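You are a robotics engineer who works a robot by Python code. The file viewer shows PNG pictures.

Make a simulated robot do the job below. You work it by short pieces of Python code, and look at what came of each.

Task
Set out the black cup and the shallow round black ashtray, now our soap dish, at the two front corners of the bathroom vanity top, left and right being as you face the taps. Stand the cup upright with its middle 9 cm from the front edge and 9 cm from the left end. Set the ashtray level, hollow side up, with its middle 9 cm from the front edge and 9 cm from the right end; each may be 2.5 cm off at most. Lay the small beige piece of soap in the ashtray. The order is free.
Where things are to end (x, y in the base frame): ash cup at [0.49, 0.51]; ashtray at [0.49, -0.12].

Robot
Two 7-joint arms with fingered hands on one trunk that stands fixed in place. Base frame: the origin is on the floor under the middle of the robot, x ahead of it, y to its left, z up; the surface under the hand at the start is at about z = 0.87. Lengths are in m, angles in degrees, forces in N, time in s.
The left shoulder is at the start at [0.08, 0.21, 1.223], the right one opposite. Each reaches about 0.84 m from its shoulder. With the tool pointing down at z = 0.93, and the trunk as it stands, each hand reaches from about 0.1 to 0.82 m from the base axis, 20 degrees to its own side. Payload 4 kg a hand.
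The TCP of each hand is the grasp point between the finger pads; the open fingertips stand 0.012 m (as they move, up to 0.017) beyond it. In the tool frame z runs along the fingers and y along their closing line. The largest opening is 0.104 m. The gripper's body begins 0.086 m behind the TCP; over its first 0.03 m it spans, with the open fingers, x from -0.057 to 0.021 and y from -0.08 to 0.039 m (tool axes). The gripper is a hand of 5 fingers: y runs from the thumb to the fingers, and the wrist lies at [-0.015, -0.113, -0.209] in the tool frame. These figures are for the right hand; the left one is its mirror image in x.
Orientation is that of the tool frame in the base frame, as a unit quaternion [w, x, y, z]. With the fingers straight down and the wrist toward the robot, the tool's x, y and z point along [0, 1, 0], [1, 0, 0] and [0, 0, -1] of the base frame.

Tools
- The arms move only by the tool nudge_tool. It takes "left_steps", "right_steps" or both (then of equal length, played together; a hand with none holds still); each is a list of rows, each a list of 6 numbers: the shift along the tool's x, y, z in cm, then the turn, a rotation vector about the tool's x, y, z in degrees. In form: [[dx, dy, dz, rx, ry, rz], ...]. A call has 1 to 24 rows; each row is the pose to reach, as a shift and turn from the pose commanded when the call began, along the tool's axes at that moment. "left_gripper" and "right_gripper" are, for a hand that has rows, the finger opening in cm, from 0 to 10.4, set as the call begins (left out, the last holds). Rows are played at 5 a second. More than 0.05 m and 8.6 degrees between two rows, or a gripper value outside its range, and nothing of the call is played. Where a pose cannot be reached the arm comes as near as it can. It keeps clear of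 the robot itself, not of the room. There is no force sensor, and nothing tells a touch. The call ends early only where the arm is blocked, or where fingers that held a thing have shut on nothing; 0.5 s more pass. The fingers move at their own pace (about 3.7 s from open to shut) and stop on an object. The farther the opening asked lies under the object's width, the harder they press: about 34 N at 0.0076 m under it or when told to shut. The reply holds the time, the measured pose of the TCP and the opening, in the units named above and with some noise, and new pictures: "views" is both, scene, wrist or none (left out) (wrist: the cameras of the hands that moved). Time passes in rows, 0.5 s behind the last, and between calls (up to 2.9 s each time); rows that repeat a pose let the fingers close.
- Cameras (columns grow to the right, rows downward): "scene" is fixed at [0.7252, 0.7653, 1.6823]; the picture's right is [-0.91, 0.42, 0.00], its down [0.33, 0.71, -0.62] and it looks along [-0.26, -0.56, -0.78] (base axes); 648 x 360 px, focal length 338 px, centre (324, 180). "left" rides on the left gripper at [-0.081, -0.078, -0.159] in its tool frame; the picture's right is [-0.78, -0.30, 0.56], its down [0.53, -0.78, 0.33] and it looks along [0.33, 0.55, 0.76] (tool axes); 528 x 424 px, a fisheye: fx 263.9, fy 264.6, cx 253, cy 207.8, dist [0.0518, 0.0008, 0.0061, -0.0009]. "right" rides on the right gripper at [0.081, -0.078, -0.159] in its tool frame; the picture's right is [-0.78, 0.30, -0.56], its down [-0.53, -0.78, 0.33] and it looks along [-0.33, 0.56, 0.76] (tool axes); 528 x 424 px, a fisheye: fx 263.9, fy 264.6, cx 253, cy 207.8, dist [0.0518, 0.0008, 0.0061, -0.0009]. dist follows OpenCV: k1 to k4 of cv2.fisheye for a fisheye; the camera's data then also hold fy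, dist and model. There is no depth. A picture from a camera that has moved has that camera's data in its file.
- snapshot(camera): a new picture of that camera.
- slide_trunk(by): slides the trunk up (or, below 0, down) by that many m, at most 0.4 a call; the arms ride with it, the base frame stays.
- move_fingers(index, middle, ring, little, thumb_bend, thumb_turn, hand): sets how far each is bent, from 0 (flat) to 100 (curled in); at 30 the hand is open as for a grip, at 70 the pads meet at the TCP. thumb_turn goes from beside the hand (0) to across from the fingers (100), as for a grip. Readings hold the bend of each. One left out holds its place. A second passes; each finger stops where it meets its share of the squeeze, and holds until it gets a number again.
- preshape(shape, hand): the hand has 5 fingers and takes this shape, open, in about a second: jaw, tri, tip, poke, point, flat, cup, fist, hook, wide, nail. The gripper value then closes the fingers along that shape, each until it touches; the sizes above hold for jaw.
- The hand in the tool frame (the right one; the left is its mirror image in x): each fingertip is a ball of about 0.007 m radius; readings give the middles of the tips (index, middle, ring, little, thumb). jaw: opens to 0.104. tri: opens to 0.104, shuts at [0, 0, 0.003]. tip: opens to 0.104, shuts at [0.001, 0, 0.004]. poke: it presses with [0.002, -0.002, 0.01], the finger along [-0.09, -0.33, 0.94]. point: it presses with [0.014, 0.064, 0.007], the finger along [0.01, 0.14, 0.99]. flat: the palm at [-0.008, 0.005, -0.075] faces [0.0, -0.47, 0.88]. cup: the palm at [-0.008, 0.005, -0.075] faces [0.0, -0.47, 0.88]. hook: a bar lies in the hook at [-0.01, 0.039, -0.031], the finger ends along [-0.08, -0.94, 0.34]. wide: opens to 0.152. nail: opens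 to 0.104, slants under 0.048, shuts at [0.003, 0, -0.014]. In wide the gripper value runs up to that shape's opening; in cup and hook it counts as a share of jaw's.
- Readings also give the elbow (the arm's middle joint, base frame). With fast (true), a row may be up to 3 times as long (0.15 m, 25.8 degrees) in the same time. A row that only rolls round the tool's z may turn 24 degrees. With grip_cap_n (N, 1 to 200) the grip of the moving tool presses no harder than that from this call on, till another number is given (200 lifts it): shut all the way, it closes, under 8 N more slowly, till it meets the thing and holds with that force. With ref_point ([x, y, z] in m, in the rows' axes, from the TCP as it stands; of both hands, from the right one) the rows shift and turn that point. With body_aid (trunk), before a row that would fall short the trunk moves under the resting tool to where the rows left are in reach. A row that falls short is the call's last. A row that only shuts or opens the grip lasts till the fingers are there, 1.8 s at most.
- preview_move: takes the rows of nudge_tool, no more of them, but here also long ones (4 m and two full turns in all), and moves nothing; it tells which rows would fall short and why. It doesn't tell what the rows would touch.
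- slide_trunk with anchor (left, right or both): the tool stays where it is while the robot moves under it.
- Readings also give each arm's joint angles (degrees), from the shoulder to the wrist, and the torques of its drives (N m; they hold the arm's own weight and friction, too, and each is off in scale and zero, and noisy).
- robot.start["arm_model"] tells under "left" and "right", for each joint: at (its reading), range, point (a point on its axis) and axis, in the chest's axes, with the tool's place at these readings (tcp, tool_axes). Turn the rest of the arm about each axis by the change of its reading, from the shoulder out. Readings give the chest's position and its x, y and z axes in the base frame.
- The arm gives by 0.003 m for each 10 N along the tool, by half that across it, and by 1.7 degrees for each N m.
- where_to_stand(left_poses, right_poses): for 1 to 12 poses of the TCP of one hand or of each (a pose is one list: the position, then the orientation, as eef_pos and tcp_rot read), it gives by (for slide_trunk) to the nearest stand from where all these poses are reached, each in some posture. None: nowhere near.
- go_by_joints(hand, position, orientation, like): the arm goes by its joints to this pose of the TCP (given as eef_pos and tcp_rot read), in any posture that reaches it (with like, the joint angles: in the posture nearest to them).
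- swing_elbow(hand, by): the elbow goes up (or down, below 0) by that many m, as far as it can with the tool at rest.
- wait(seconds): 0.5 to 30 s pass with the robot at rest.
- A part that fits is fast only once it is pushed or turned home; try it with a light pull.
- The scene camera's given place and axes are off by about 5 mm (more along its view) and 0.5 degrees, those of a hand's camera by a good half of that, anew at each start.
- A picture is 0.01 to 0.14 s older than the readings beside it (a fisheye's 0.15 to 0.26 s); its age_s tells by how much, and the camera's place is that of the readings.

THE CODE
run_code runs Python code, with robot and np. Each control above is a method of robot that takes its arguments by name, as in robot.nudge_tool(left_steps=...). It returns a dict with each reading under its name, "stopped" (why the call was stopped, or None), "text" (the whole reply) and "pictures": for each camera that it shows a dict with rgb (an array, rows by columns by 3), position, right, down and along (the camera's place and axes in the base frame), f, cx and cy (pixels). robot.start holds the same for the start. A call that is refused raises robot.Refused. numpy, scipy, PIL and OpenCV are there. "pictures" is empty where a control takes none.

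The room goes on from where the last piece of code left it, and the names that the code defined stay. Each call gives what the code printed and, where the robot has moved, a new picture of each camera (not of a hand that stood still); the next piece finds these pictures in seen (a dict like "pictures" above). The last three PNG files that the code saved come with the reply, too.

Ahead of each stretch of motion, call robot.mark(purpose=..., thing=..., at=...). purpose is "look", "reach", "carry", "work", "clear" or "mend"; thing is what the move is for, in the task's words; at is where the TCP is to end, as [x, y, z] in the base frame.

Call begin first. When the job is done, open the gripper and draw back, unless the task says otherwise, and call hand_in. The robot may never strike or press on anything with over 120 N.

Request:
begin()

```text
The code runs in /workdir/runs/start0.
clock: 0.0
left_eef_pos: [0.5015, 0.1867, 1.1116]
left_tcp_rot: [0.0, 0.708, 0.706, 0.0]
left_grip_width: 0.1036
left_shape: jaw
left_bend: [30.0, 30.0, 30.0, 30.0, 30.0, 97.0]
left_fingertips: [[-0.0052, 0.058, 0.0033], [0.0108, 0.0588, 0.0044], [0.0278, 0.0597, 0.0], [0.0427, 0.0578, -0.0188], [-0.0001, -0.0595, 0.002]]
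left_joint angles: [-34.2, 64.4, 39.6, 108.0, -39.6, -114.1, -31.8]
left_joint torques: [0.46, 13.15, -1.78, 2.17, 0.5, 0.64, -0.21]
left_elbow: [0.2911, 0.0518, 1.0773]
right_eef_pos: [0.5262, -0.1572, 1.0685]
right_tcp_rot: [0.0, 0.707, 0.707, -0.001]
right_grip_width: 0.1036
right_shape: jaw
right_bend: [30.0, 30.0, 30.0, 30.0, 30.0, 97.0]
right_fingertips: [[0.0059, 0.058, 0.0026], [-0.0116, 0.059, 0.004], [-0.0281, 0.0595, -0.0002], [-0.0414, 0.0564, -0.0194], [0.0003, -0.0588, 0.0016]]
right_joint angles: [-25.2, 50.2, 23.7, 104.6, -21.6, -111.6, -12.0]
right_joint torques: [-1.84, 10.29, -1.82, 2.41, 0.47, 0.98, 0.07]
right_elbow: [0.2758, -0.1111, 1.0177]
trunk travel left (down, up): [-0.598, 0.242]
chest position: [0.0029, -0.0008, 1.2227]
chest axes: [[1.0, -0.0004, -0.0028], [0.0004, 1.0, 0.0001], [0.0028, -0.0001, 1.0]]
at 0 s; pictures: scene, right, left
```

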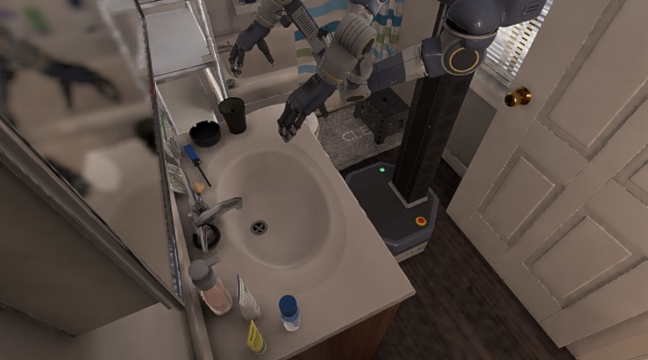

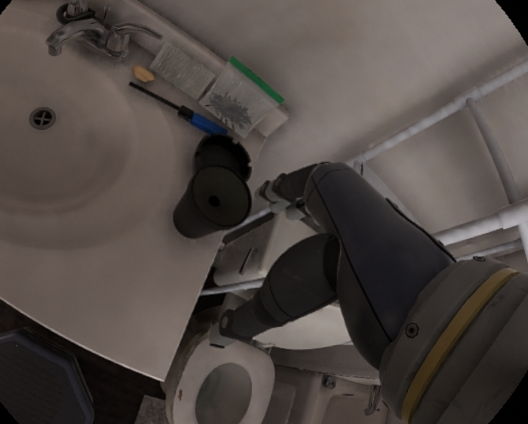

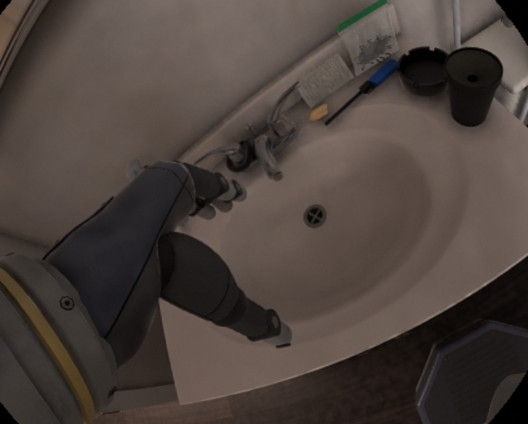

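```python
import cv2, json
from PIL import Image
S=robot.start
print(S.keys())
for k,p in S['pictures'].items():
    print(k,{a:(b if a!='rgb' else b.shape) for a,b in p.items()})
print(json.dumps(S['arm_model']))
def save(p,name,box=None,sc=3,gam=0.7):
    im=p['rgb']
    if box: im=im[box[1]:box[3],box[0]:box[2]]
    im=(255*(im/255.)**gam).astype(np.uint8)
    im=cv2.resize(im,None,fx=sc,fy=sc,interpolation=cv2.INTER_CUBIC)
    Image.fromarray(im).save(name)
for k,p in S['pictures'].items(): save(p,k+'.png',sc=2.5)
```

```text
dict_keys(['stopped', 'text', 'clock', 'left_eef_pos', 'left_tcp_rot', 'left_grip_width', 'left_shape', 'left_bend', 'left_fingertips', 'left_joint angles', 'left_joint torques', 'left_elbow', 'right_eef_pos', 'right_tcp_rot', 'right_grip_width', 'right_shape', 'right_bend', 'right_fingertips', 'right_joint angles', 'right_joint torques', 'right_elbow', 'trunk travel left (down, up)', 'chest position', 'chest axes', 'pictures', 'arm_model'])
scene {'position': array([0.7252, 0.7653, 1.6823]), 'right': array([-0.9079,  0.4193,  0.    ]), 'down': array([ 0.3285,  0.7114, -0.6213]), 'along': array([-0.2605, -0.5641, -0.7836]), 'f': 337.9, 'cx': 324.0, 'cy': 180.0, 'age_s': 0.034, 'rgb': (360, 648, 3)}
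right {'position': array([ 0.4464, -0.0773,  1.2275]), 'right': array([ 0.2964, -0.7768,  0.5555]), 'down': array([-0.7782, -0.5336, -0.331 ]), 'along': array([ 0.5536, -0.3342, -0.7628]), 'f': 263.9, 'cx': 253.0, 'cy': 207.8, 'fy': 264.6, 'dist': array([ 0.0518,  0.0008,  0.0061, -0.0009]), 'model': 'fisheye', 'age_s': 0.168, 'rgb': (424, 528, 3)}
left {'position': array([0.4245, 0.1078, 1.2718]), 'right': array([-0.2986, -0.7757, -0.556 ]), 'down': array([-0.7758,  0.5366, -0.3318]), 'along': array([ 0.5557,  0.3322, -0.762 ]), 'f': 263.9, 'cx': 253.0, 'cy': 207.8, 'fy': 264.6, 'dist': array([ 0.0518,  0.0008,  0.0061, -0.0009]), 'model': 'fisheye', 'age_s': 0.186, 'rgb': (424, 528, 3)}
{"left": {"at": [-34.19, 64.42, 39.62, 107.97, -39.63, -114.12, -31.76], "range": [[-107.0, 107.0], [-66.0, 124.0], [-147.0, 147.0], [2.0, 147.0], [-164.0, 164.0], [-115.0, 115.0], [-172.0, 172.0]], "point": [[0.0764, 0.2101, 0.0703], [0.0765, 0.2101, 0.0003], [0.1438, 0.1645, -0.0384], [0.2881, 0.0512, -0.1425], [0.3055, 0.1048, -0.0623], [0.3811, 0.2028, 0.0999], [0.4235, 0.2028, 0.0442]], "axis": [[-0.0028, 0.0001, 1.0], [-0.562, -0.8272, -0.0015], [-0.7473, 0.5069, 0.4297], [-0.2067, -0.7918, 0.5747], [-0.3702, -0.4804, -0.7951], [0.4184, -0.8504, 0.319], [-0.6056, 0.0005, 0.7957]], "slides": [false, false, false, false, false, false, false], "tcp": [0.4955, 0.1877, -0.1088], "tool_axes": [[0.0005, 1.0, -0.0002], [1.0, -0.0005, 0.0048], [0.0048, -0.0002, -1.0]]}, "right": {"at": [-25.2, 50.24, 23.67, 104.58, -21.56, -111.61, -11.95], "range": [[-107.0, 107.0], [-66.0, 124.0], [-147.0, 147.0], [2.0, 147.0], [-164.0, 164.0], [-115.0, 115.0], [-172.0, 172.0]], "point": [[0.0764, -0.2099, 0.0703], [0.0765, -0.2099, 0.0003], [0.1393, -0.1805, -0.0571], [0.2718, -0.1095, -0.2051], [0.3028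, -0.1337, -0.1153], [0.405, -0.173, 0.0569], [0.4474, -0.173, 0.0012]], "axis": [[0.0028, -0.0001, -1.0], [0.4258, -0.9048, 0.0013], [0.6974, 0.3273, -0.6376], [0.1586, -0.938, -0.3081], [0.5008, -0.1925, 0.8439], [-0.1652, -0.9783, -0.1251], [0.6055, -0.0005, -0.7959]], "slides": [false, false, false, false, false, false, false], "tcp": [0.5194, -0.1581, -0.1518], "tool_axes": [[0.0004, 1.0, -0.0003], [1.0, -0.0004, 0.0046], [0.0046, -0.0003, -1.0]]}}
at 0 s; pictures: scene.png, right.png, left.png
```

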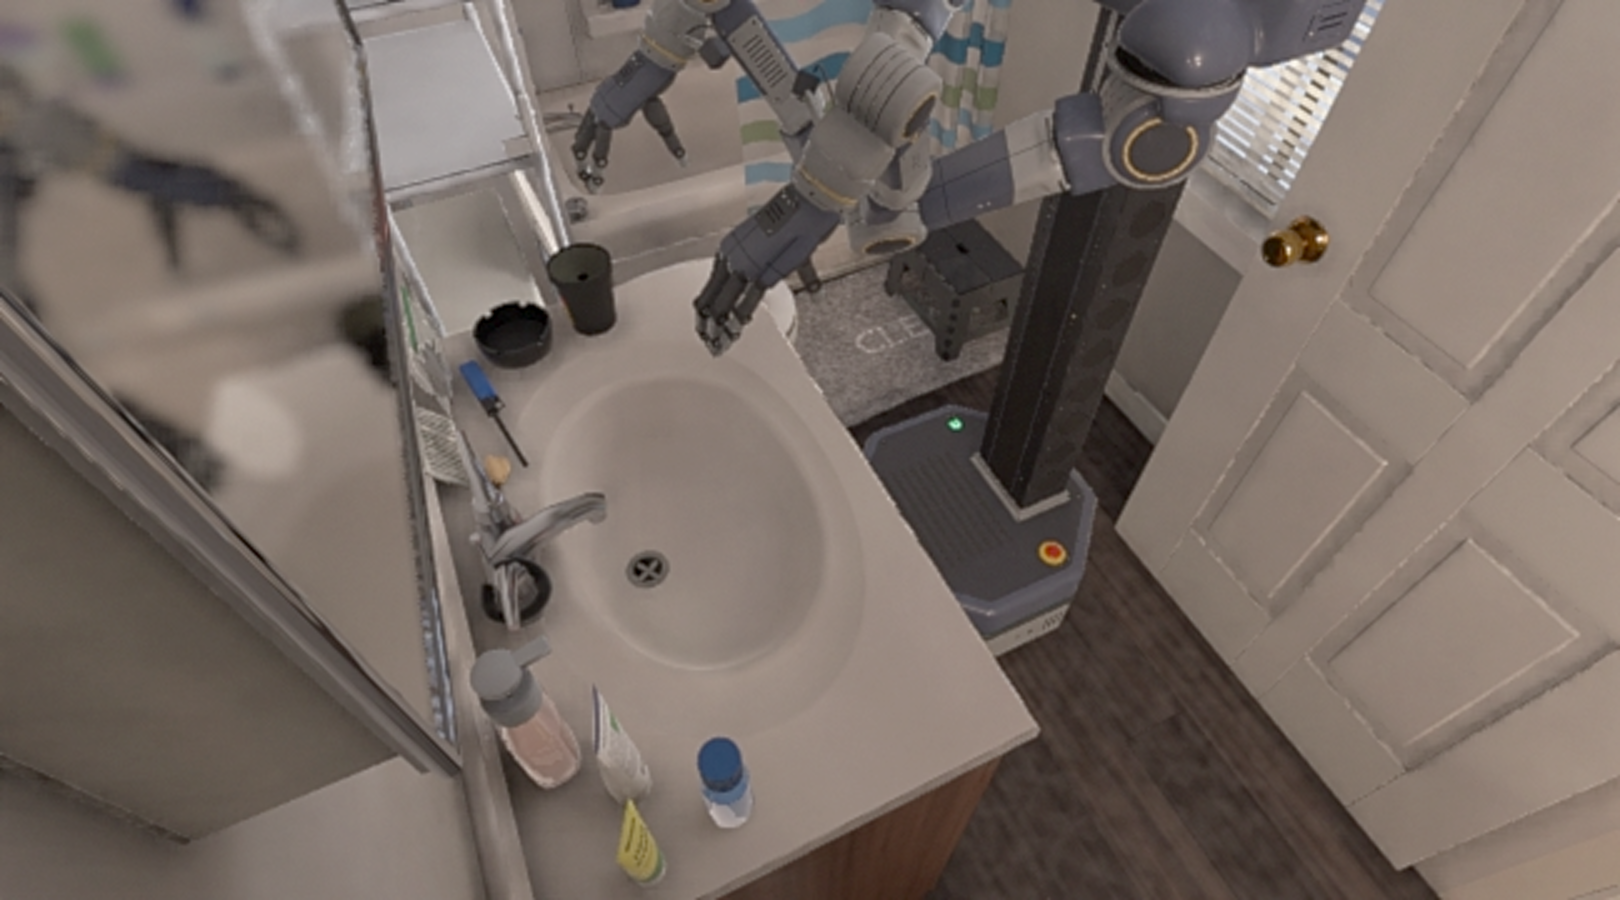

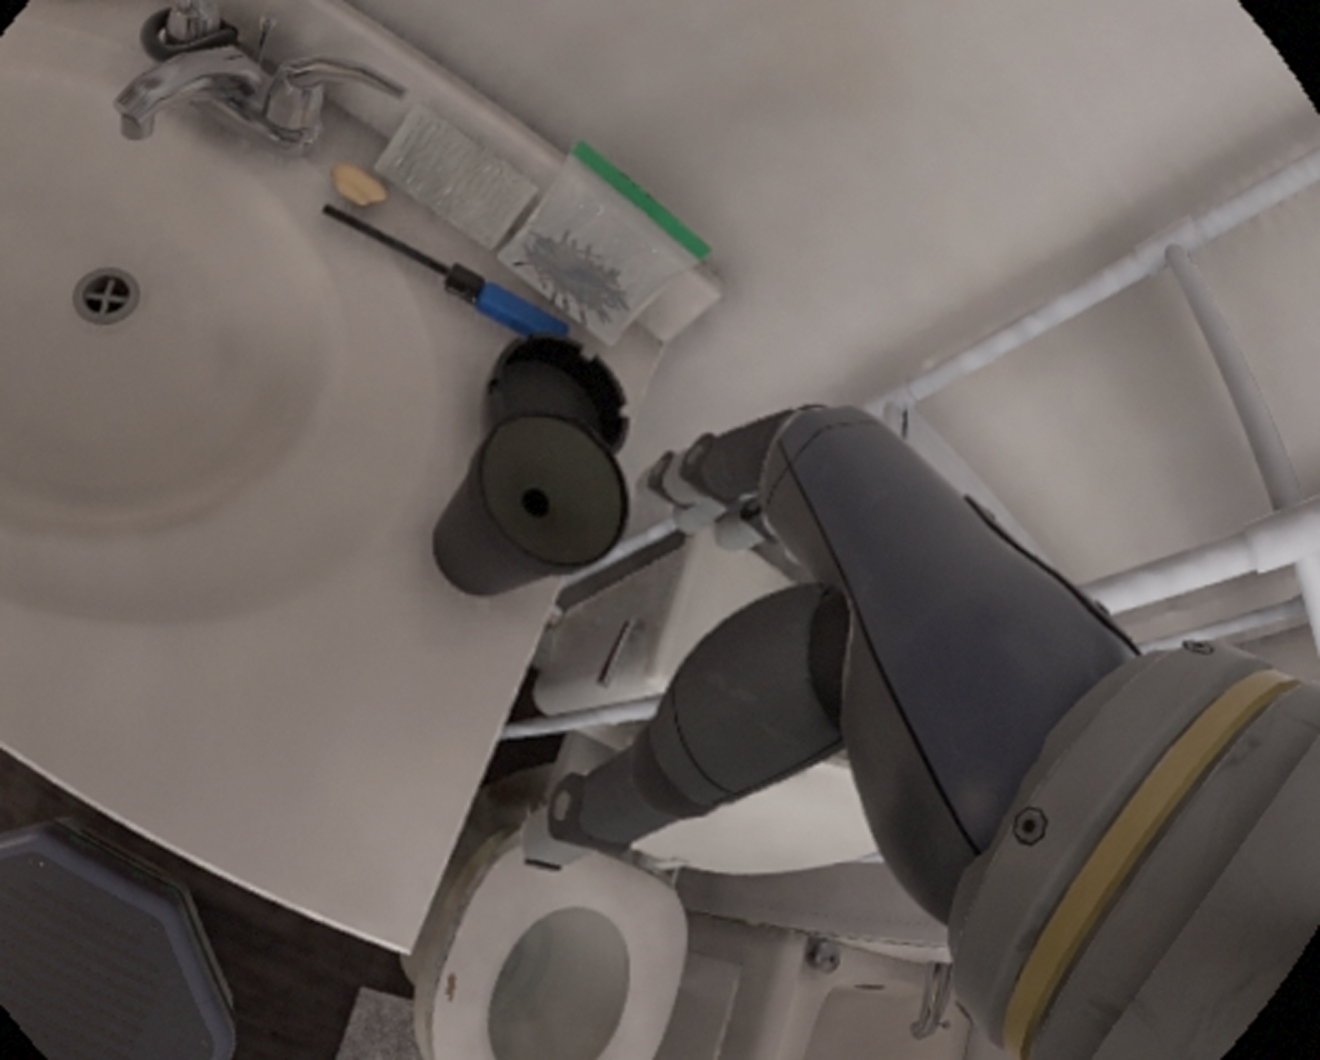

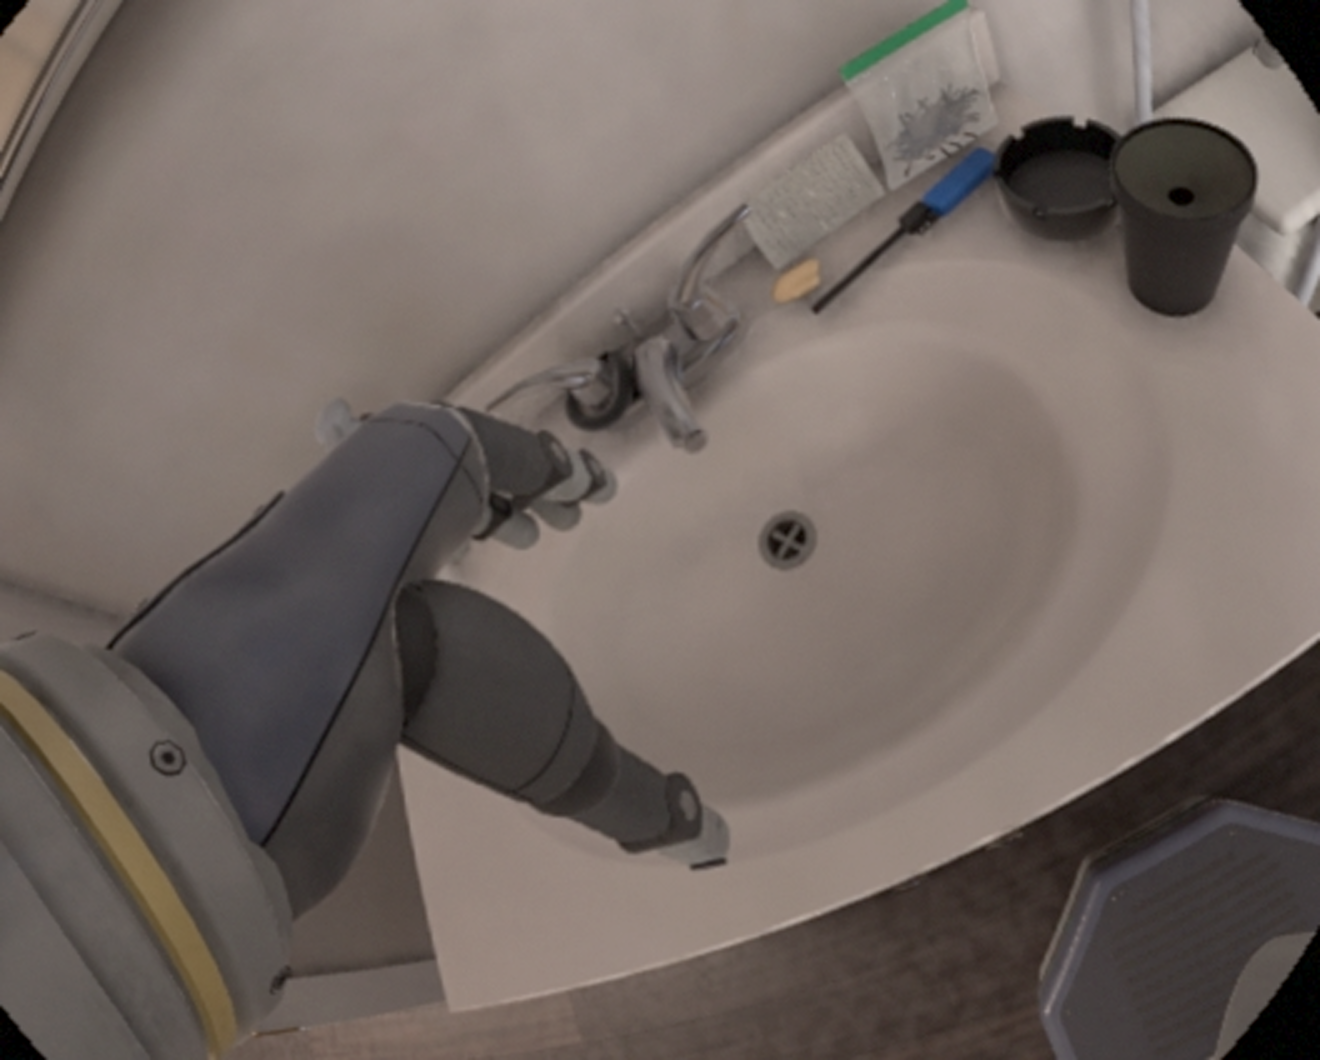

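```python
from scipy.spatial.transform import Rotation as Rot
from scipy.optimize import least_squares
np.set_printoptions(precision=4,suppress=True,linewidth=150)
def camR(p): return np.array([p['right'],p['down'],p['along']]).T
def ray(p,u,v):
    x=(u-p['cx'])/p['f']; y=(v-p['cy'])/p.get('fy',p['f'])
    if p.get('model')=='fisheye':
        td=np.hypot(x,y); t=td; k=p['dist']
        for i in range(20):
            t=t-(t*(1+k[0]*t**2+k[1]*t**4+k[2]*t**6+k[3]*t**8)-td)/(1+3*k[0]*t**2+5*k[1]*t**4+7*k[2]*t**6+9*k[3]*t**8)
        d=np.array([np.sin(t)*x/max(td,1e-9),np.sin(t)*y/max(td,1e-9),np.cos(t)])
    else: d=np.array([x,y,1.])
    d=camR(p)@d
    return d/np.linalg.norm(d)
def proj(p,P):
    P=np.atleast_2d(P); c=(P-p['position'])@camR(p)
    if p.get('model')=='fisheye':
        r=np.hypot(c[:,0],c[:,1]); t=np.arctan2(r,c[:,2]); k=p['dist']
        td=t*(1+k[0]*t**2+k[1]*t**4+k[2]*t**6+k[3]*t**8)
        return np.c_[p['cx']+p['f']*td*c[:,0]/np.maximum(r,1e-9),p['cy']+p['fy']*td*c[:,1]/np.maximum(r,1e-9)]
    return np.c_[p['cx']+p['f']*c[:,0]/c[:,2],p['cy']+p['f']*c[:,1]/c[:,2]]
def onz(p,u,v,z):
    d=ray(p,u,v); return p['position']+d*(z-p['position'][2])/d[2]
def tri(*obs):
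    A=np.zeros((3,3));b=np.zeros(3)
    for p,u,v in obs:
        d=ray(p,u,v);M=np.eye(3)-np.outer(d,d);A+=M;b+=M@p['position']
    X=np.linalg.solve(A,b)
    return X,[np.round(proj(p,X)[0]-[u,v],1).tolist() for p,u,v in obs]
P0=S['pictures']; sc,ri,le=P0['scene'],P0['right'],P0['left']
def q(p,u,v,s=2.5): return (p,(u+.5)/s-.5,(v+.5)/s-.5)
print('drain',tri(q(sc,648,569),q(ri,106,296),q(le,787,539)))
print('soap',tri(q(sc,497,469),q(ri,358,185),q(le,797,281)))
print('lighter tip',tri(q(sc,526,464),q(ri,325,208),q(le,815,311)))
print('cup hole',tri(q(sc,583,276),q(ri,535,502),q(le,1181,196)))
print('FL corner',tri(q(sc,1039,730),q(le,451,1011)))
for z in (0.86,0.87):
  print('FR corner',onz(*q(ri,410,953),z),'FL',onz(*q(le,451,1011),z),onz(*q(sc,1039,730),z))
def ortho(p,z,name=None,xr=(0.35,1.0),yr=(-0.35,0.7),res=0.0008,gam=0.7):
    xs=np.arange(xr[1],xr[0],-res); ys=np.arange(yr[1],yr[0],-res)
    X,Y=np.meshgrid(xs,ys,indexing='ij')
    uv=proj(p,np.c_[X.ravel(),Y.ravel(),np.full(X.size,z)]).astype(np.float32)
    im=cv2.remap(p['rgb'],uv[:,0].reshape(X.shape),uv[:,1].reshape(X.shape),cv2.INTER_CUBIC)
    im=(255*(im/255.)**gam).astype(np.uint8)
    st=0.05 if xr[1]-xr[0]>0.25 else 0.02
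    ov=im.copy()
    for x in np.arange(np.ceil(xr[0]/st)*st,xr[1],st):
        r=int(round((xr[1]-x)/res)); cv2.line(ov,(0,r),(im.shape[1],r),(0,255,255),1)
    for y in np.arange(np.ceil(yr[0]/st)*st,yr[1],st):
        c=int(round((yr[1]-y)/res)); cv2.line(ov,(c,0),(c,im.shape[0]),(0,255,255),1)
    im=cv2.addWeighted(im,.75,ov,.25,0)
    for x in np.arange(np.ceil(xr[0]/st)*st,xr[1],st):
        r=int(round((xr[1]-x)/res)); cv2.putText(im,'%.2f'%x,(2,r-2),0,0.4,(255,255,0),1)
    for y in np.arange(np.ceil(yr[0]/st)*st,yr[1],st):
        c=int(round((yr[1]-y)/res)); cv2.putText(im,'%.2f'%y,(c+2,12),0,0.4,(255,255,0),1)
    if name: Image.fromarray(im).save(name)
    return im
for k,p in P0.items(): ortho(p,0.87,'o_'+k+'.png')
```

```text
drain (array([0.6812, 0.1947, 0.7656]), [[1.1, 0.6], [0.6, -2.9], [2.5, -0.3]])
soap (array([0.8067, 0.0659, 0.8846]), [[1.2, 1.1], [1.1, -2.4], [2.0, -0.7]])
lighter tip (array([0.7736, 0.0698, 0.8808]), [[1.4, 1.1], [1.3, -2.4], [1.8, -0.9]])
cup hole (array([ 0.6286, -0.1466,  0.9491]), [[1.7, 1.7], [2.8, -2.6], [1.8, -2.0]])
FL corner (array([0.4038, 0.5904, 0.8805]), [[-0.3, 0.1], [-0.1, 0.3]])
FR corner [ 0.3969 -0.2064  0.86  ] FL [0.4034 0.6153 0.86  ] [0.3949 0.586  0.86  ]
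FR corner [ 0.3982 -0.2029  0.87  ] FL [0.4039 0.603  0.87  ] [0.3989 0.5882 0.87  ]
at 0 s; pictures: o_scene.png, o_right.png, o_left.png
```

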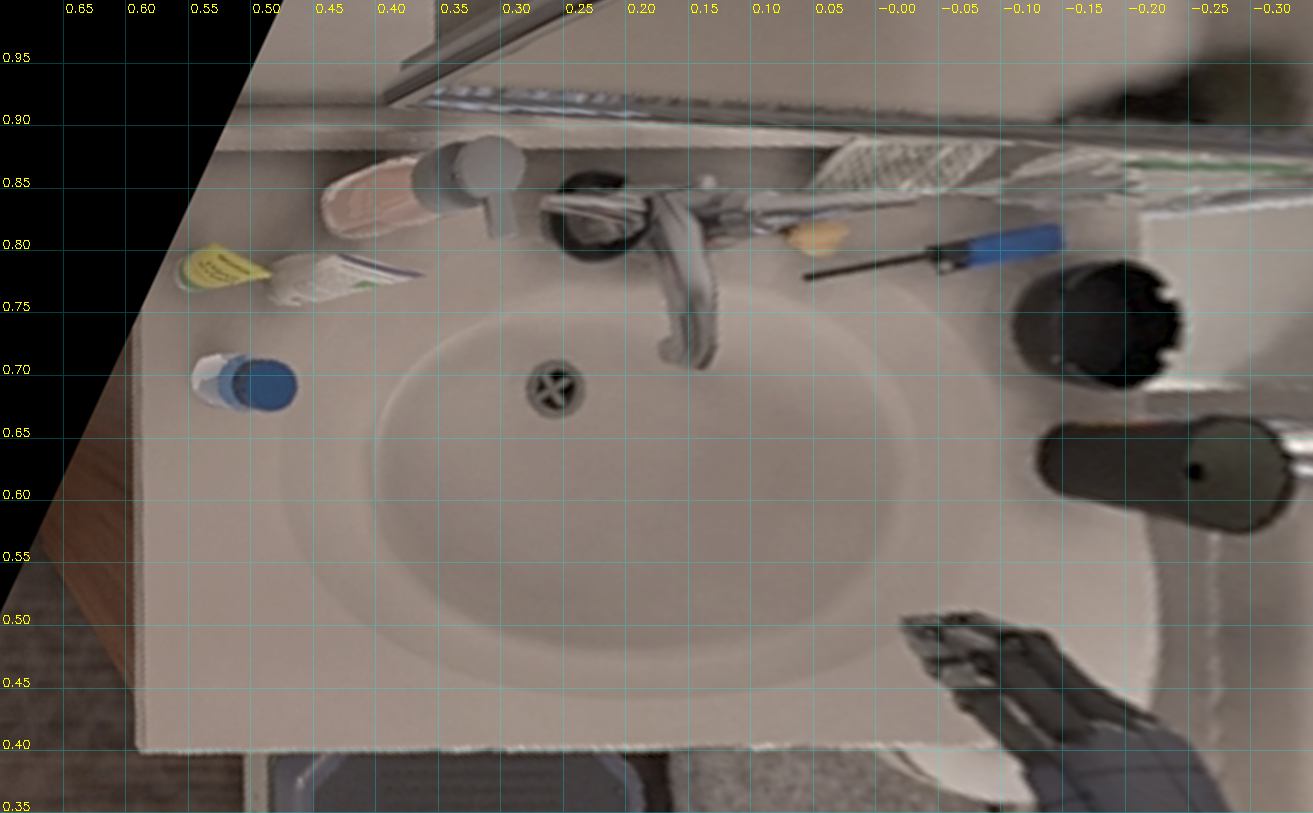

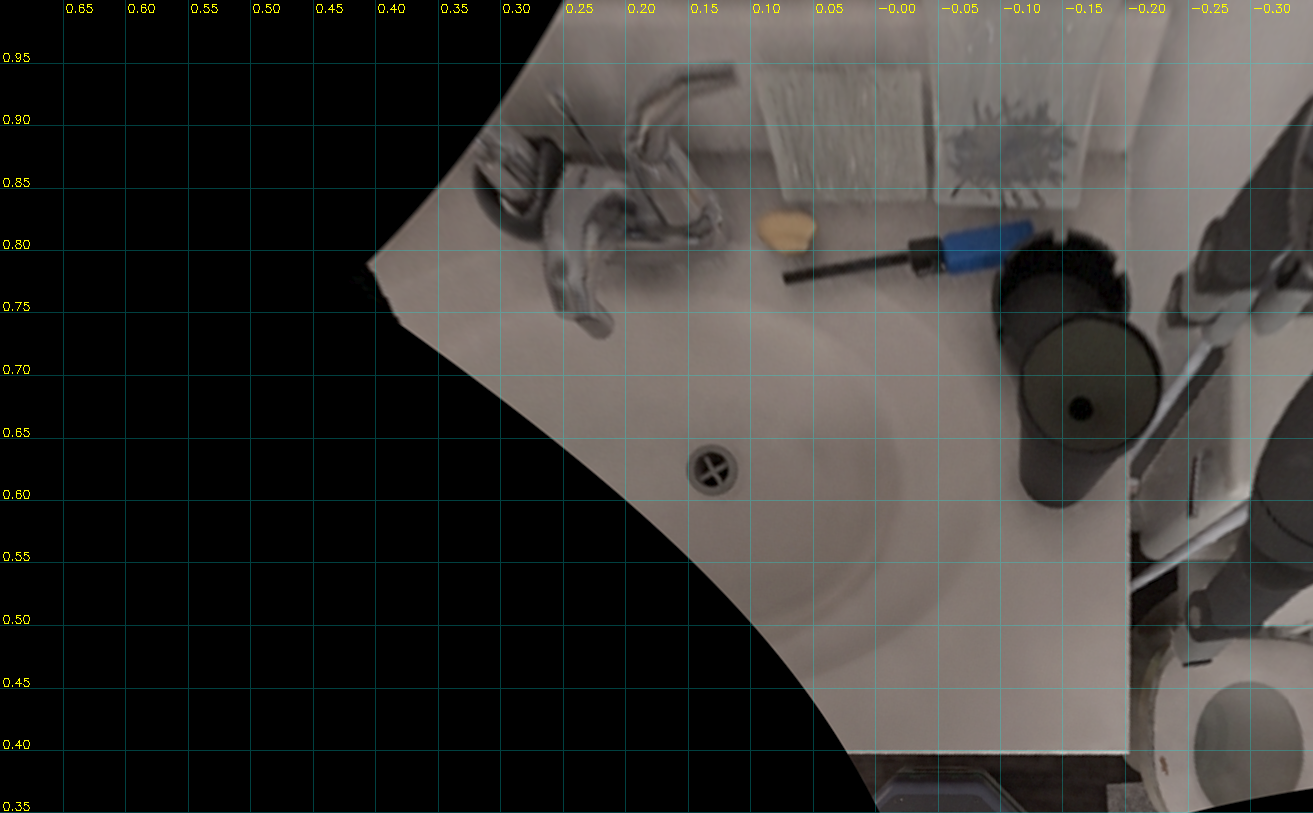

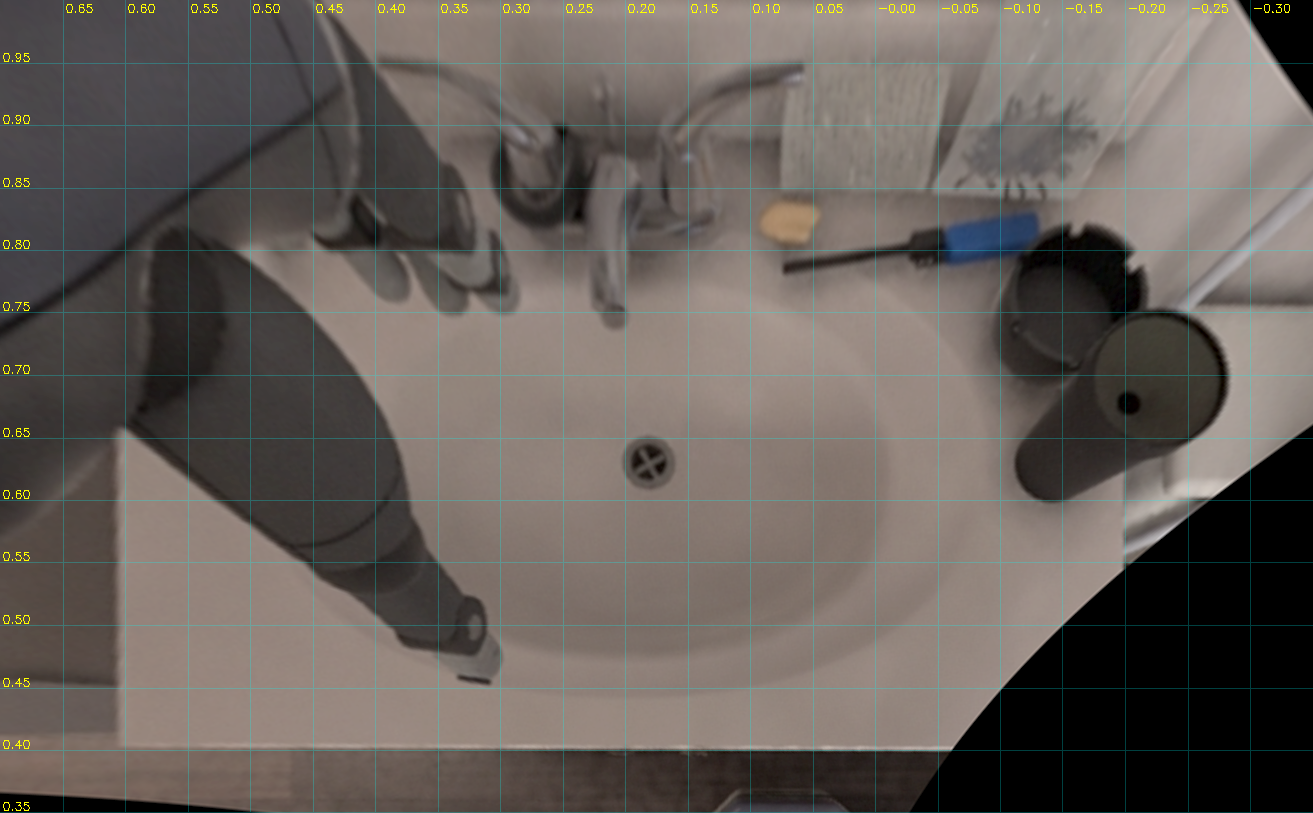

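```python
def snap(cam,n=5):
    ps=[robot.snapshot(camera=cam) for i in range(n)]
    pp=[r['pictures'][cam] for r in ps]
    p=dict(pp[-1]); p['rgb']=np.mean([a['rgb'].astype(float) for a in pp],0).round().astype(np.uint8)
    for k in ('position','right','down','along'): p[k]=np.mean([a[k] for a in pp],0)
    global last; last=ps[-1]
    return p
A={c:snap(c) for c in ('scene','right','left')}
print(last['clock'], last.keys())
for c in A: print(c,A[c]['position'],A[c]['along'])
save(A['scene'],'a.png',(170,85,270,205),8,0.55)
save(A['right'],'b.png',(110,40,290,250),5,0.55)
save(A['left'],'c.png',(290,20,528,150),6,0.55)
```

```text
Traceback (most recent call last):
  File "code3", line 10, in <module>
    print(last['clock'], last.keys())
          ~~~~^^^^^^^^^
KeyError: 'clock'
at 0 s; pictures: none, as the robot has not moved
```

```python
print(last.keys(),last['text'])
for c in A: print(c,A[c]['position'],A[c]['along'])
save(A['scene'],'a.png',(170,85,270,205),8,0.55)
save(A['right'],'b.png',(110,40,290,250),5,0.55)
save(A['left'],'c.png',(290,20,528,150),6,0.55)
```

```text
dict_keys(['stopped', 'text', 'taken', 'pictures']) taken
scene [0.7252 0.7653 1.6823] [-0.2605 -0.5641 -0.7836]
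right [ 0.4464 -0.0773  1.2275] [ 0.5536 -0.3342 -0.7628]
left [0.4245 0.1078 1.2718] [ 0.5557  0.3322 -0.762 ]
at 0 s; pictures: a.png, b.png, c.png
```

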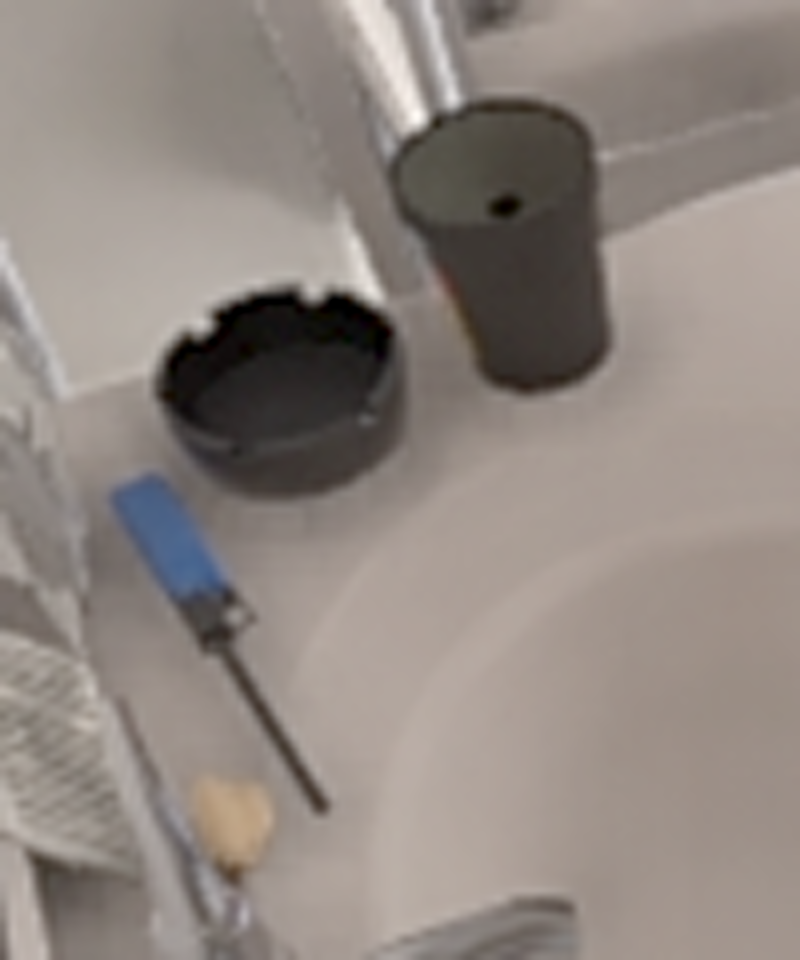

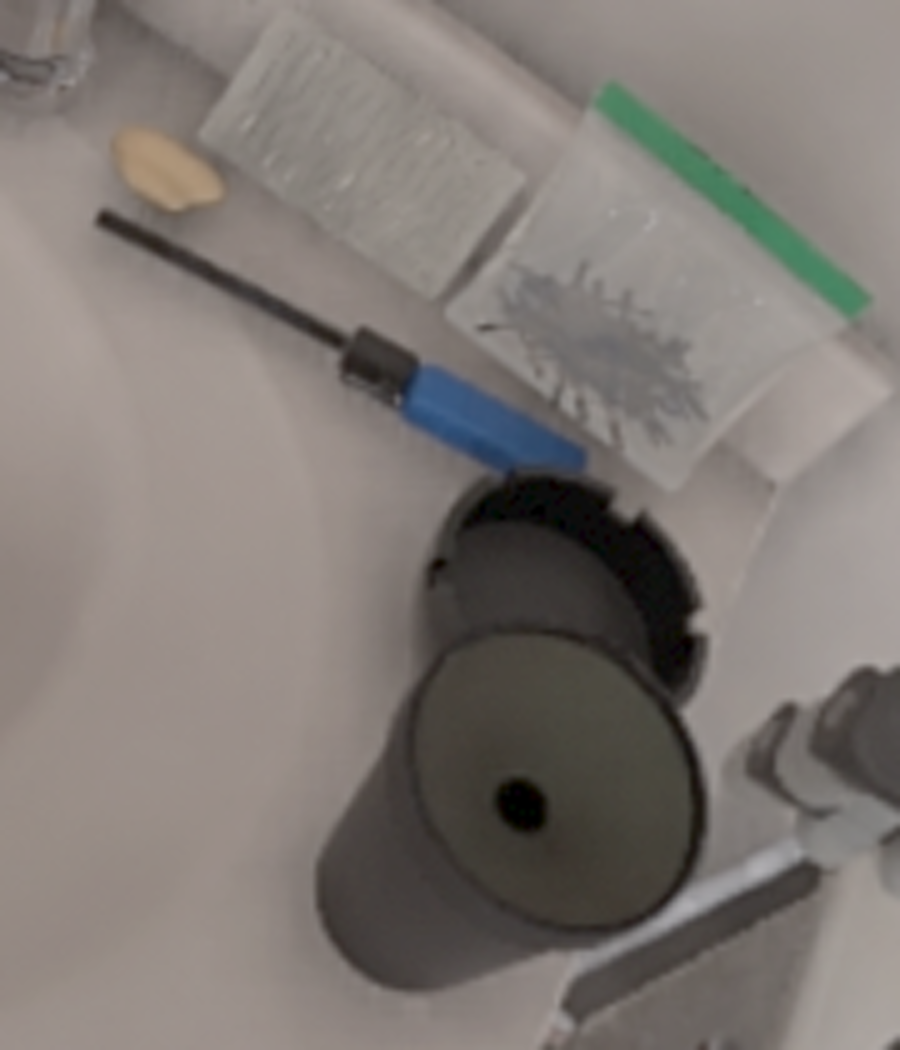

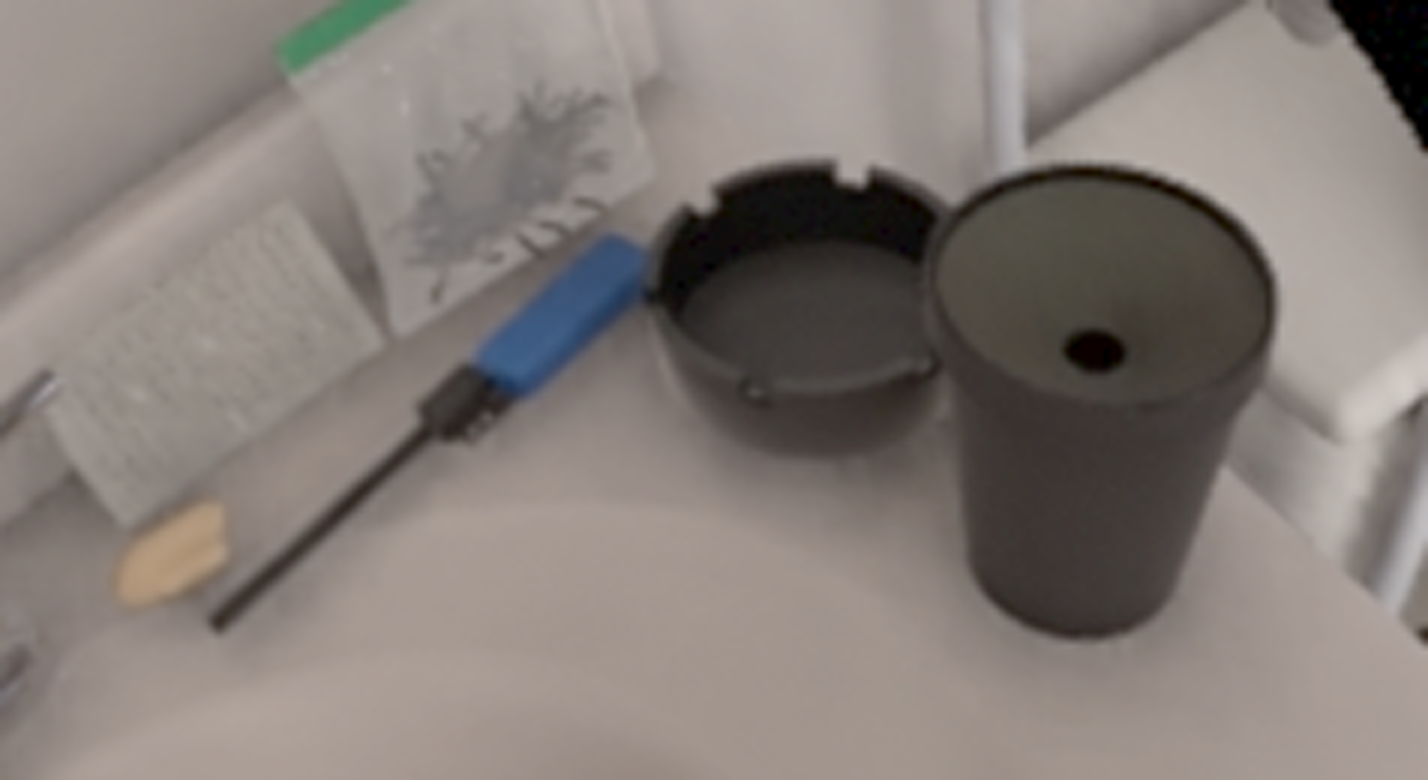

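```python
def cr(o,s): return lambda u,v:(o[0]+(u+.5)/s-.5,o[1]+(v+.5)/s-.5)
a_=cr((170,85),8); b_=cr((110,40),5); c_=cr((290,20),6); f_=cr((0,0),2.5)
pts={
'ltip':dict(scene=a_(324,808),right=b_(100,217),left=c_(213,627)),
'hole':dict(scene=a_(504,207),right=b_(521,804),left=c_(1095,351)),
'drain':dict(scene=f_(648,569),right=f_(106,296),left=f_(787,539)),
'green':dict(right=b_(613,82),left=c_(275,46)),
'bagbl':dict(right=b_(445,315),left=c_(395,335)),
'cardbl':dict(right=b_(198,137),left=c_(125,527),scene=a_(135,876)),
'cardbr':dict(right=b_(433,298),left=c_(385,342)),
'cardtr':dict(right=b_(527,178),left=c_(291,200)),
'n1':dict(right=b_(623,514),left=c_(704,210)),
'n2':dict(right=b_(692,625),left=c_(851,183),scene=a_(201,328)),
'lever':dict(right=f_(403,92),left=c_(55,378),scene=a_(122,700)),
'FL':dict(scene=f_(1039,730),left=f_(451,1011)),
'soap':dict(scene=a_(234,820),right=b_(167,170),left=c_(175,554)),
}
circ={
'cuptop':dict(right=[b_(*x) for x in [(520,624),(600,640),(670,698),(706,800),(680,890),(600,932),(520,912),(440,835),(408,740),(440,658)]],
   left=[c_(*x) for x in [(1090,163),(1190,186),(1262,250),(1276,310),(1230,385),(1130,410),(1020,385),(940,325),(924,262),(985,190)]],
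   scene=[a_(*x) for x in [(515,96),(580,120),(597,160),(555,210),(470,232),(405,215),(389,175),(440,117)]]),
'cupbot':dict(right=[b_(*x) for x in [(316,885),(330,940),(370,980),(420,992)]],
   left=[c_(*x) for x in [(972,570),(1010,618),(1085,639),(1150,620)]],
   scene=[a_(*x) for x in [(485,375),(530,393),(580,380),(609,348)]]),
'ashtop':dict(right=[b_(*x) for x in [(570,473),(660,530),(697,590),(706,660),(470,490),(432,545)]],
   left=[c_(*x) for x in [(780,164),(900,176),(670,222),(644,275),(690,355),(820,394),(880,387)]],
   scene=[a_(*x) for x in [(270,287),(360,293),(402,345),(300,446),(190,433),(154,380),(175,335)]]),
'ashbot':dict(left=[c_(*x) for x in [(740,437),(810,456),(880,446),(925,420)]],
   scene=[a_(*x) for x in [(230,486),(280,498),(340,484),(390,450)]]),
}
cams=['scene','right','left']
def adj(p,d):
    p=dict(p); R=Rot.from_rotvec(d[3:]).as_matrix()@camR(p)
    p['position']=p['position']+d[:3]; p['right'],p['down'],p['along']=R.T; return p
x0=[np.zeros(18)]+[tri(*[(A[c],*uv) for c,uv in o.items()])[0] for o in pts.values()]+[[0.627,-0.147,0.975,0.04,0.029, 0.735,-0.145,0.91,0.05,0.045,0.872]]
x0=np.concatenate(x0)
def res(x):
    C={c:adj(A[c],x[6*i:6*i+6]) for i,c in enumerate(cams)}
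    r=[x[:3]/.005,x[3:6]/np.radians(.4),x[6:9]/.002,x[9:12]/np.radians(.25),x[12:15]/.002,x[15:18]/np.radians(.25)]
    for j,o in enumerate(pts.values()):
        X=x[18+3*j:21+3*j]
        for c,uv in o.items(): r.append((proj(C[c],X)[0]-uv)/.5)
    g=x[-11:]; zt=g[10]
    par={'cuptop':(g[0],g[1],g[2],g[3]),'cupbot':(g[0],g[1],zt+.001,g[4]),'ashtop':tuple(g[5:9]),'ashbot':(g[5],g[6],zt+.002,g[9])}
    for n,o in circ.items():
        cx,cy,z,rr=par[n]
        for c,l in o.items():
            r.append([(np.hypot(*(onz(C[c],*uv,z)[:2]-[cx,cy]))-rr)/.0012 for uv in l])
    r.append([(zt-0.87)/.004])
    return np.concatenate(r)
sol=least_squares(res,x0,loss='soft_l1'); x=sol.x
print(sol.cost)
for i,c in enumerate(cams): print(c,x[6*i:6*i+3],np.degrees(x[6*i+3:6*i+6]))
for j,n in enumerate(pts): print(n,x[18+3*j:21+3*j])
print(x[-11:])
C0={c:adj(A[c],x[6*i:6*i+6]) for i,c in enumerate(cams)}; xcal=x.copy()
print('FR',onz(C0['right'],*f_(410,953),x[-1]),'FL',onz(C0['left'],*f_(451,1011),x[-1]))
def Rq(qq): return Rot.from_quat([qq[1],qq[2],qq[3],qq[0]]).as_matrix()
def overlay(p,Ps,name,box=None,sc=3,gam=0.6):
    box=box or (0,0,p['rgb'].shape[1],p['rgb'].shape[0])
    im=p['rgb'][box[1]:box[3],box[0]:box[2]]
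    im=cv2.resize((255*(im/255.)**gam).astype(np.uint8),None,fx=sc,fy=sc,interpolation=cv2.INTER_CUBIC)
    for u,v in proj(p,np.array(Ps)):
        cv2.circle(im,(int(round((u-box[0]+.5)*sc-.5)),int(round((v-box[1]+.5)*sc-.5))),2,(255,0,0),-1)
    Image.fromarray(im).save(name)
tips=[np.array(S[h+'_eef_pos'])+Rq(S[h+'_tcp_rot'])@t for h in('left','right') for t in S[h+'_fingertips']]
overlay(C0['scene'],tips,'a.png',(200,10,360,160),6)
overlay(C0['right'],tips,'b.png',(170,140,400,380),4)
```

```text
22.599355230959205
scene [0.002  0.0013 0.0003] [ 0.3367 -0.0987 -0.623 ]
right [0.0005 0.0014 0.0006] [ 0.1131 -0.2588  0.0439]
left [-0.0009 -0.0018 -0.0011] [-0.1605  0.1205  0.1008]
ltip [0.7728 0.0721 0.8794]
hole [ 0.6263 -0.1434  0.9486]
drain [0.6816 0.1973 0.7614]
green [ 0.8434 -0.0473  0.9972]
bagbl [ 0.8436 -0.0457  0.8706]
cardbl [0.8397 0.0734 0.8754]
cardbr [ 0.8366 -0.0387  0.879 ]
cardtr [ 0.8717 -0.04    0.9248]
n1 [ 0.7839 -0.1411  0.8982]
n2 [ 0.7569 -0.1806  0.9011]
lever [0.8194 0.0678 0.9624]
FL [0.4012 0.5979 0.8694]
soap [0.8045 0.0672 0.8848]
[ 0.6267 -0.144   0.9714  0.0411  0.0308  0.7318 -0.1398  0.9062  0.0503  0.0438  0.8712]
FR [ 0.4006 -0.2005  0.8712] FL [0.4015 0.5956 0.8712]
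at 0 s; pictures: a.png, b.png
```

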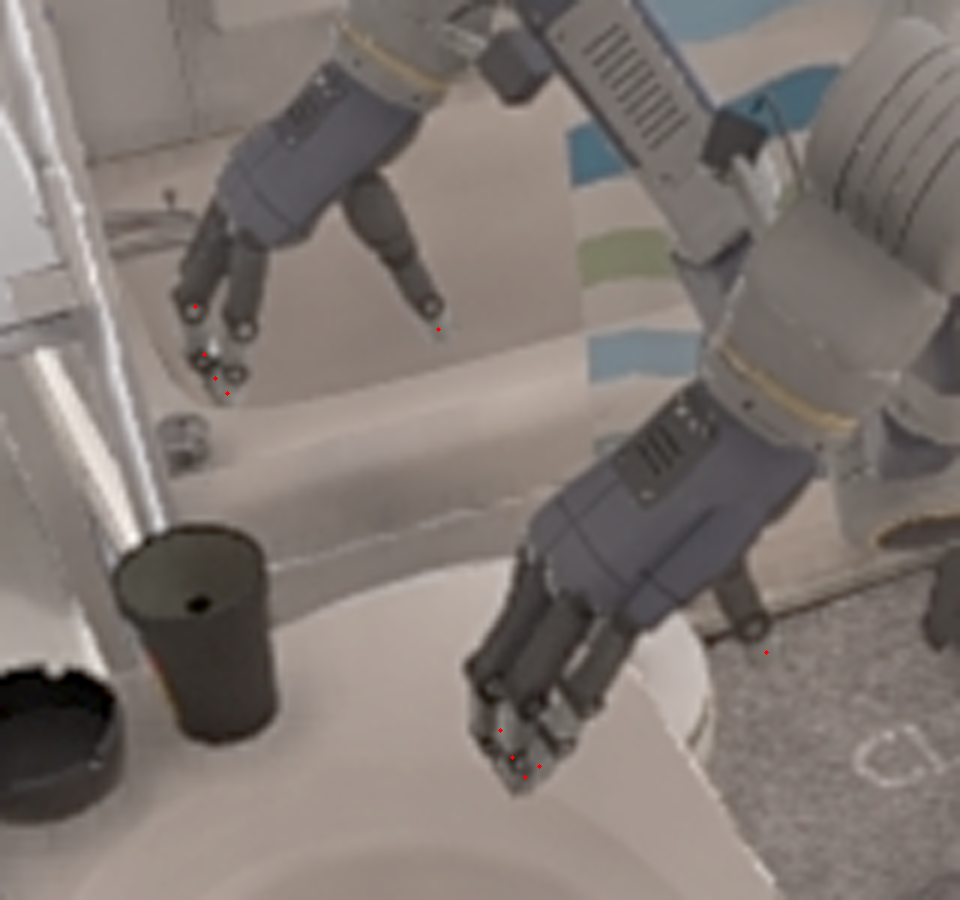

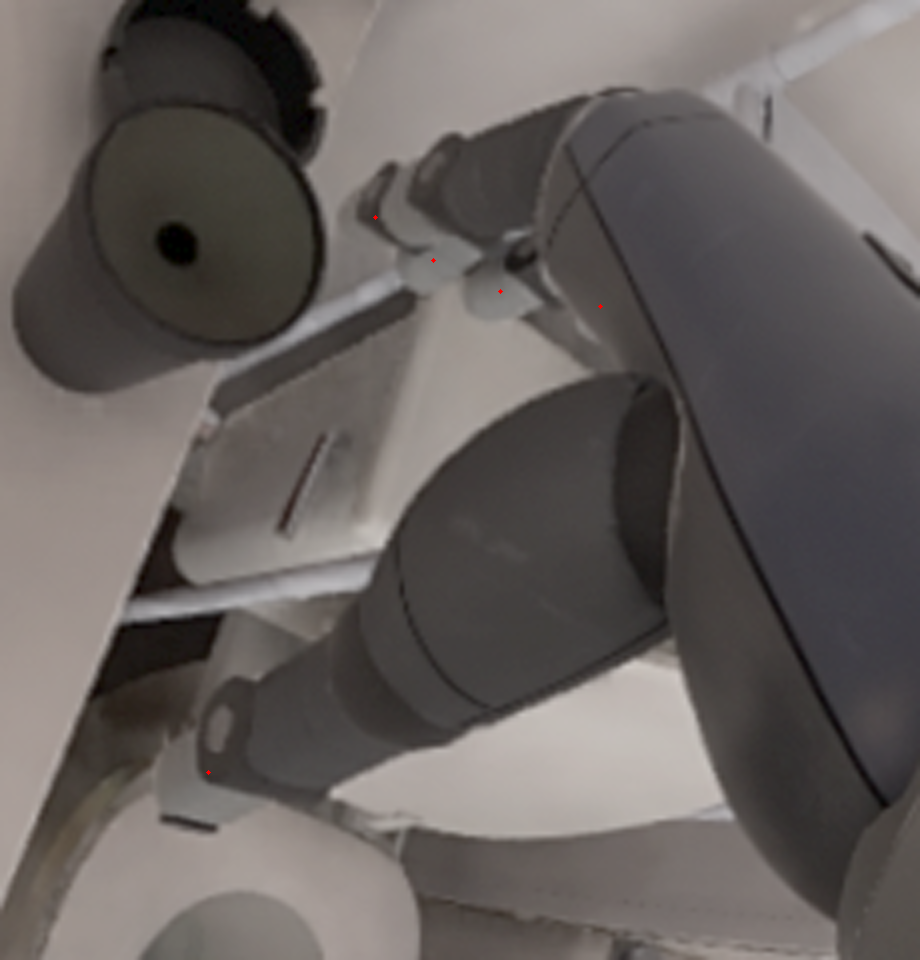

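```python
def vpost(*obs):
    A_=[];b=[]
    for p,u,v in obs:
        d=ray(p,u,v)[:2]; n=np.array([-d[1],d[0]])/np.linalg.norm(d); A_.append(n); b.append(n@p['position'][:2])
    return np.linalg.lstsq(np.array(A_),np.array(b),rcond=None)[0]
Cs,Cr,Cl=C0['scene'],C0['right'],C0['left']
print('back post',vpost((Cr,*f_(1100,285)),(Cr,*f_(640,545)),(Cl,*f_(1142,60))))
print('front post',vpost((Cr,*f_(1200,565)),(Cr,*f_(580,718)),(Cl,*f_(1312,280)),(Cs,*f_(548,200))))
def onx(p,u,v,x):
    d=ray(p,u,v); return p['position']+d*(x-p['position'][0])/d[0]
def yline(*obs):
    A_=[];b=[]
    for p,u,v in obs:
        d=ray(p,u,v)[[0,2]]; n=np.array([-d[1],d[0]])/np.linalg.norm(d); A_.append(n); b.append(n@p['position'][[0,2]])
    return np.linalg.lstsq(np.array(A_),np.array(b),rcond=None)[0]
print('mirror lower edge',yline((Cs,*f_(460,770)),(Cs,*f_(390,260)),(Cl,*f_(0,150)),(Cl,*f_(80,0))))
print('cab lower back',yline((Cs,*f_(186,842)),(Cl,*f_(0,218)),(Cl,*f_(122,0))))
print('spout tip',tri((Cs,*f_(600,500)),(Cr,*f_(125,105)),(Cl,*f_(688,438))))
print('lever root',tri((Cs,*f_(492,505)),(Cr,*f_(295,72)),(Cl,*f_(686,295))))
print('blue bottle',onz(Cs,*f_(730,808),.871))
ims=[ortho(p,0.883,None,(0.74,0.88),(0.0,0.14),0.0003) for p in (Cs,Cr,Cl)]
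Image.fromarray(np.hstack(ims)).save('a.png')
ims=[ortho(p,0.96,None,(0.72,0.9),(0.03,0.21),0.0004) for p in (Cs,Cr,Cl)]
Image.fromarray(np.hstack(ims)).save('b.png')
```

```text
back post [ 0.8427 -0.3432]
front post [ 0.6226 -0.3397]
mirror lower edge [0.7941 1.3478]
cab lower back [0.9014 1.348 ]
spout tip (array([0.7068, 0.1964, 0.9267]), [[0.8, 0.0], [0.7, 1.1], [-1.2, -0.9]])
lever root (array([0.8178, 0.1482, 0.9276]), [[-1.0, -1.0], [0.5, 0.6], [-0.8, 2.1]])
blue bottle [0.6991 0.5368 0.871 ]
at 0 s; pictures: a.png, b.png
```

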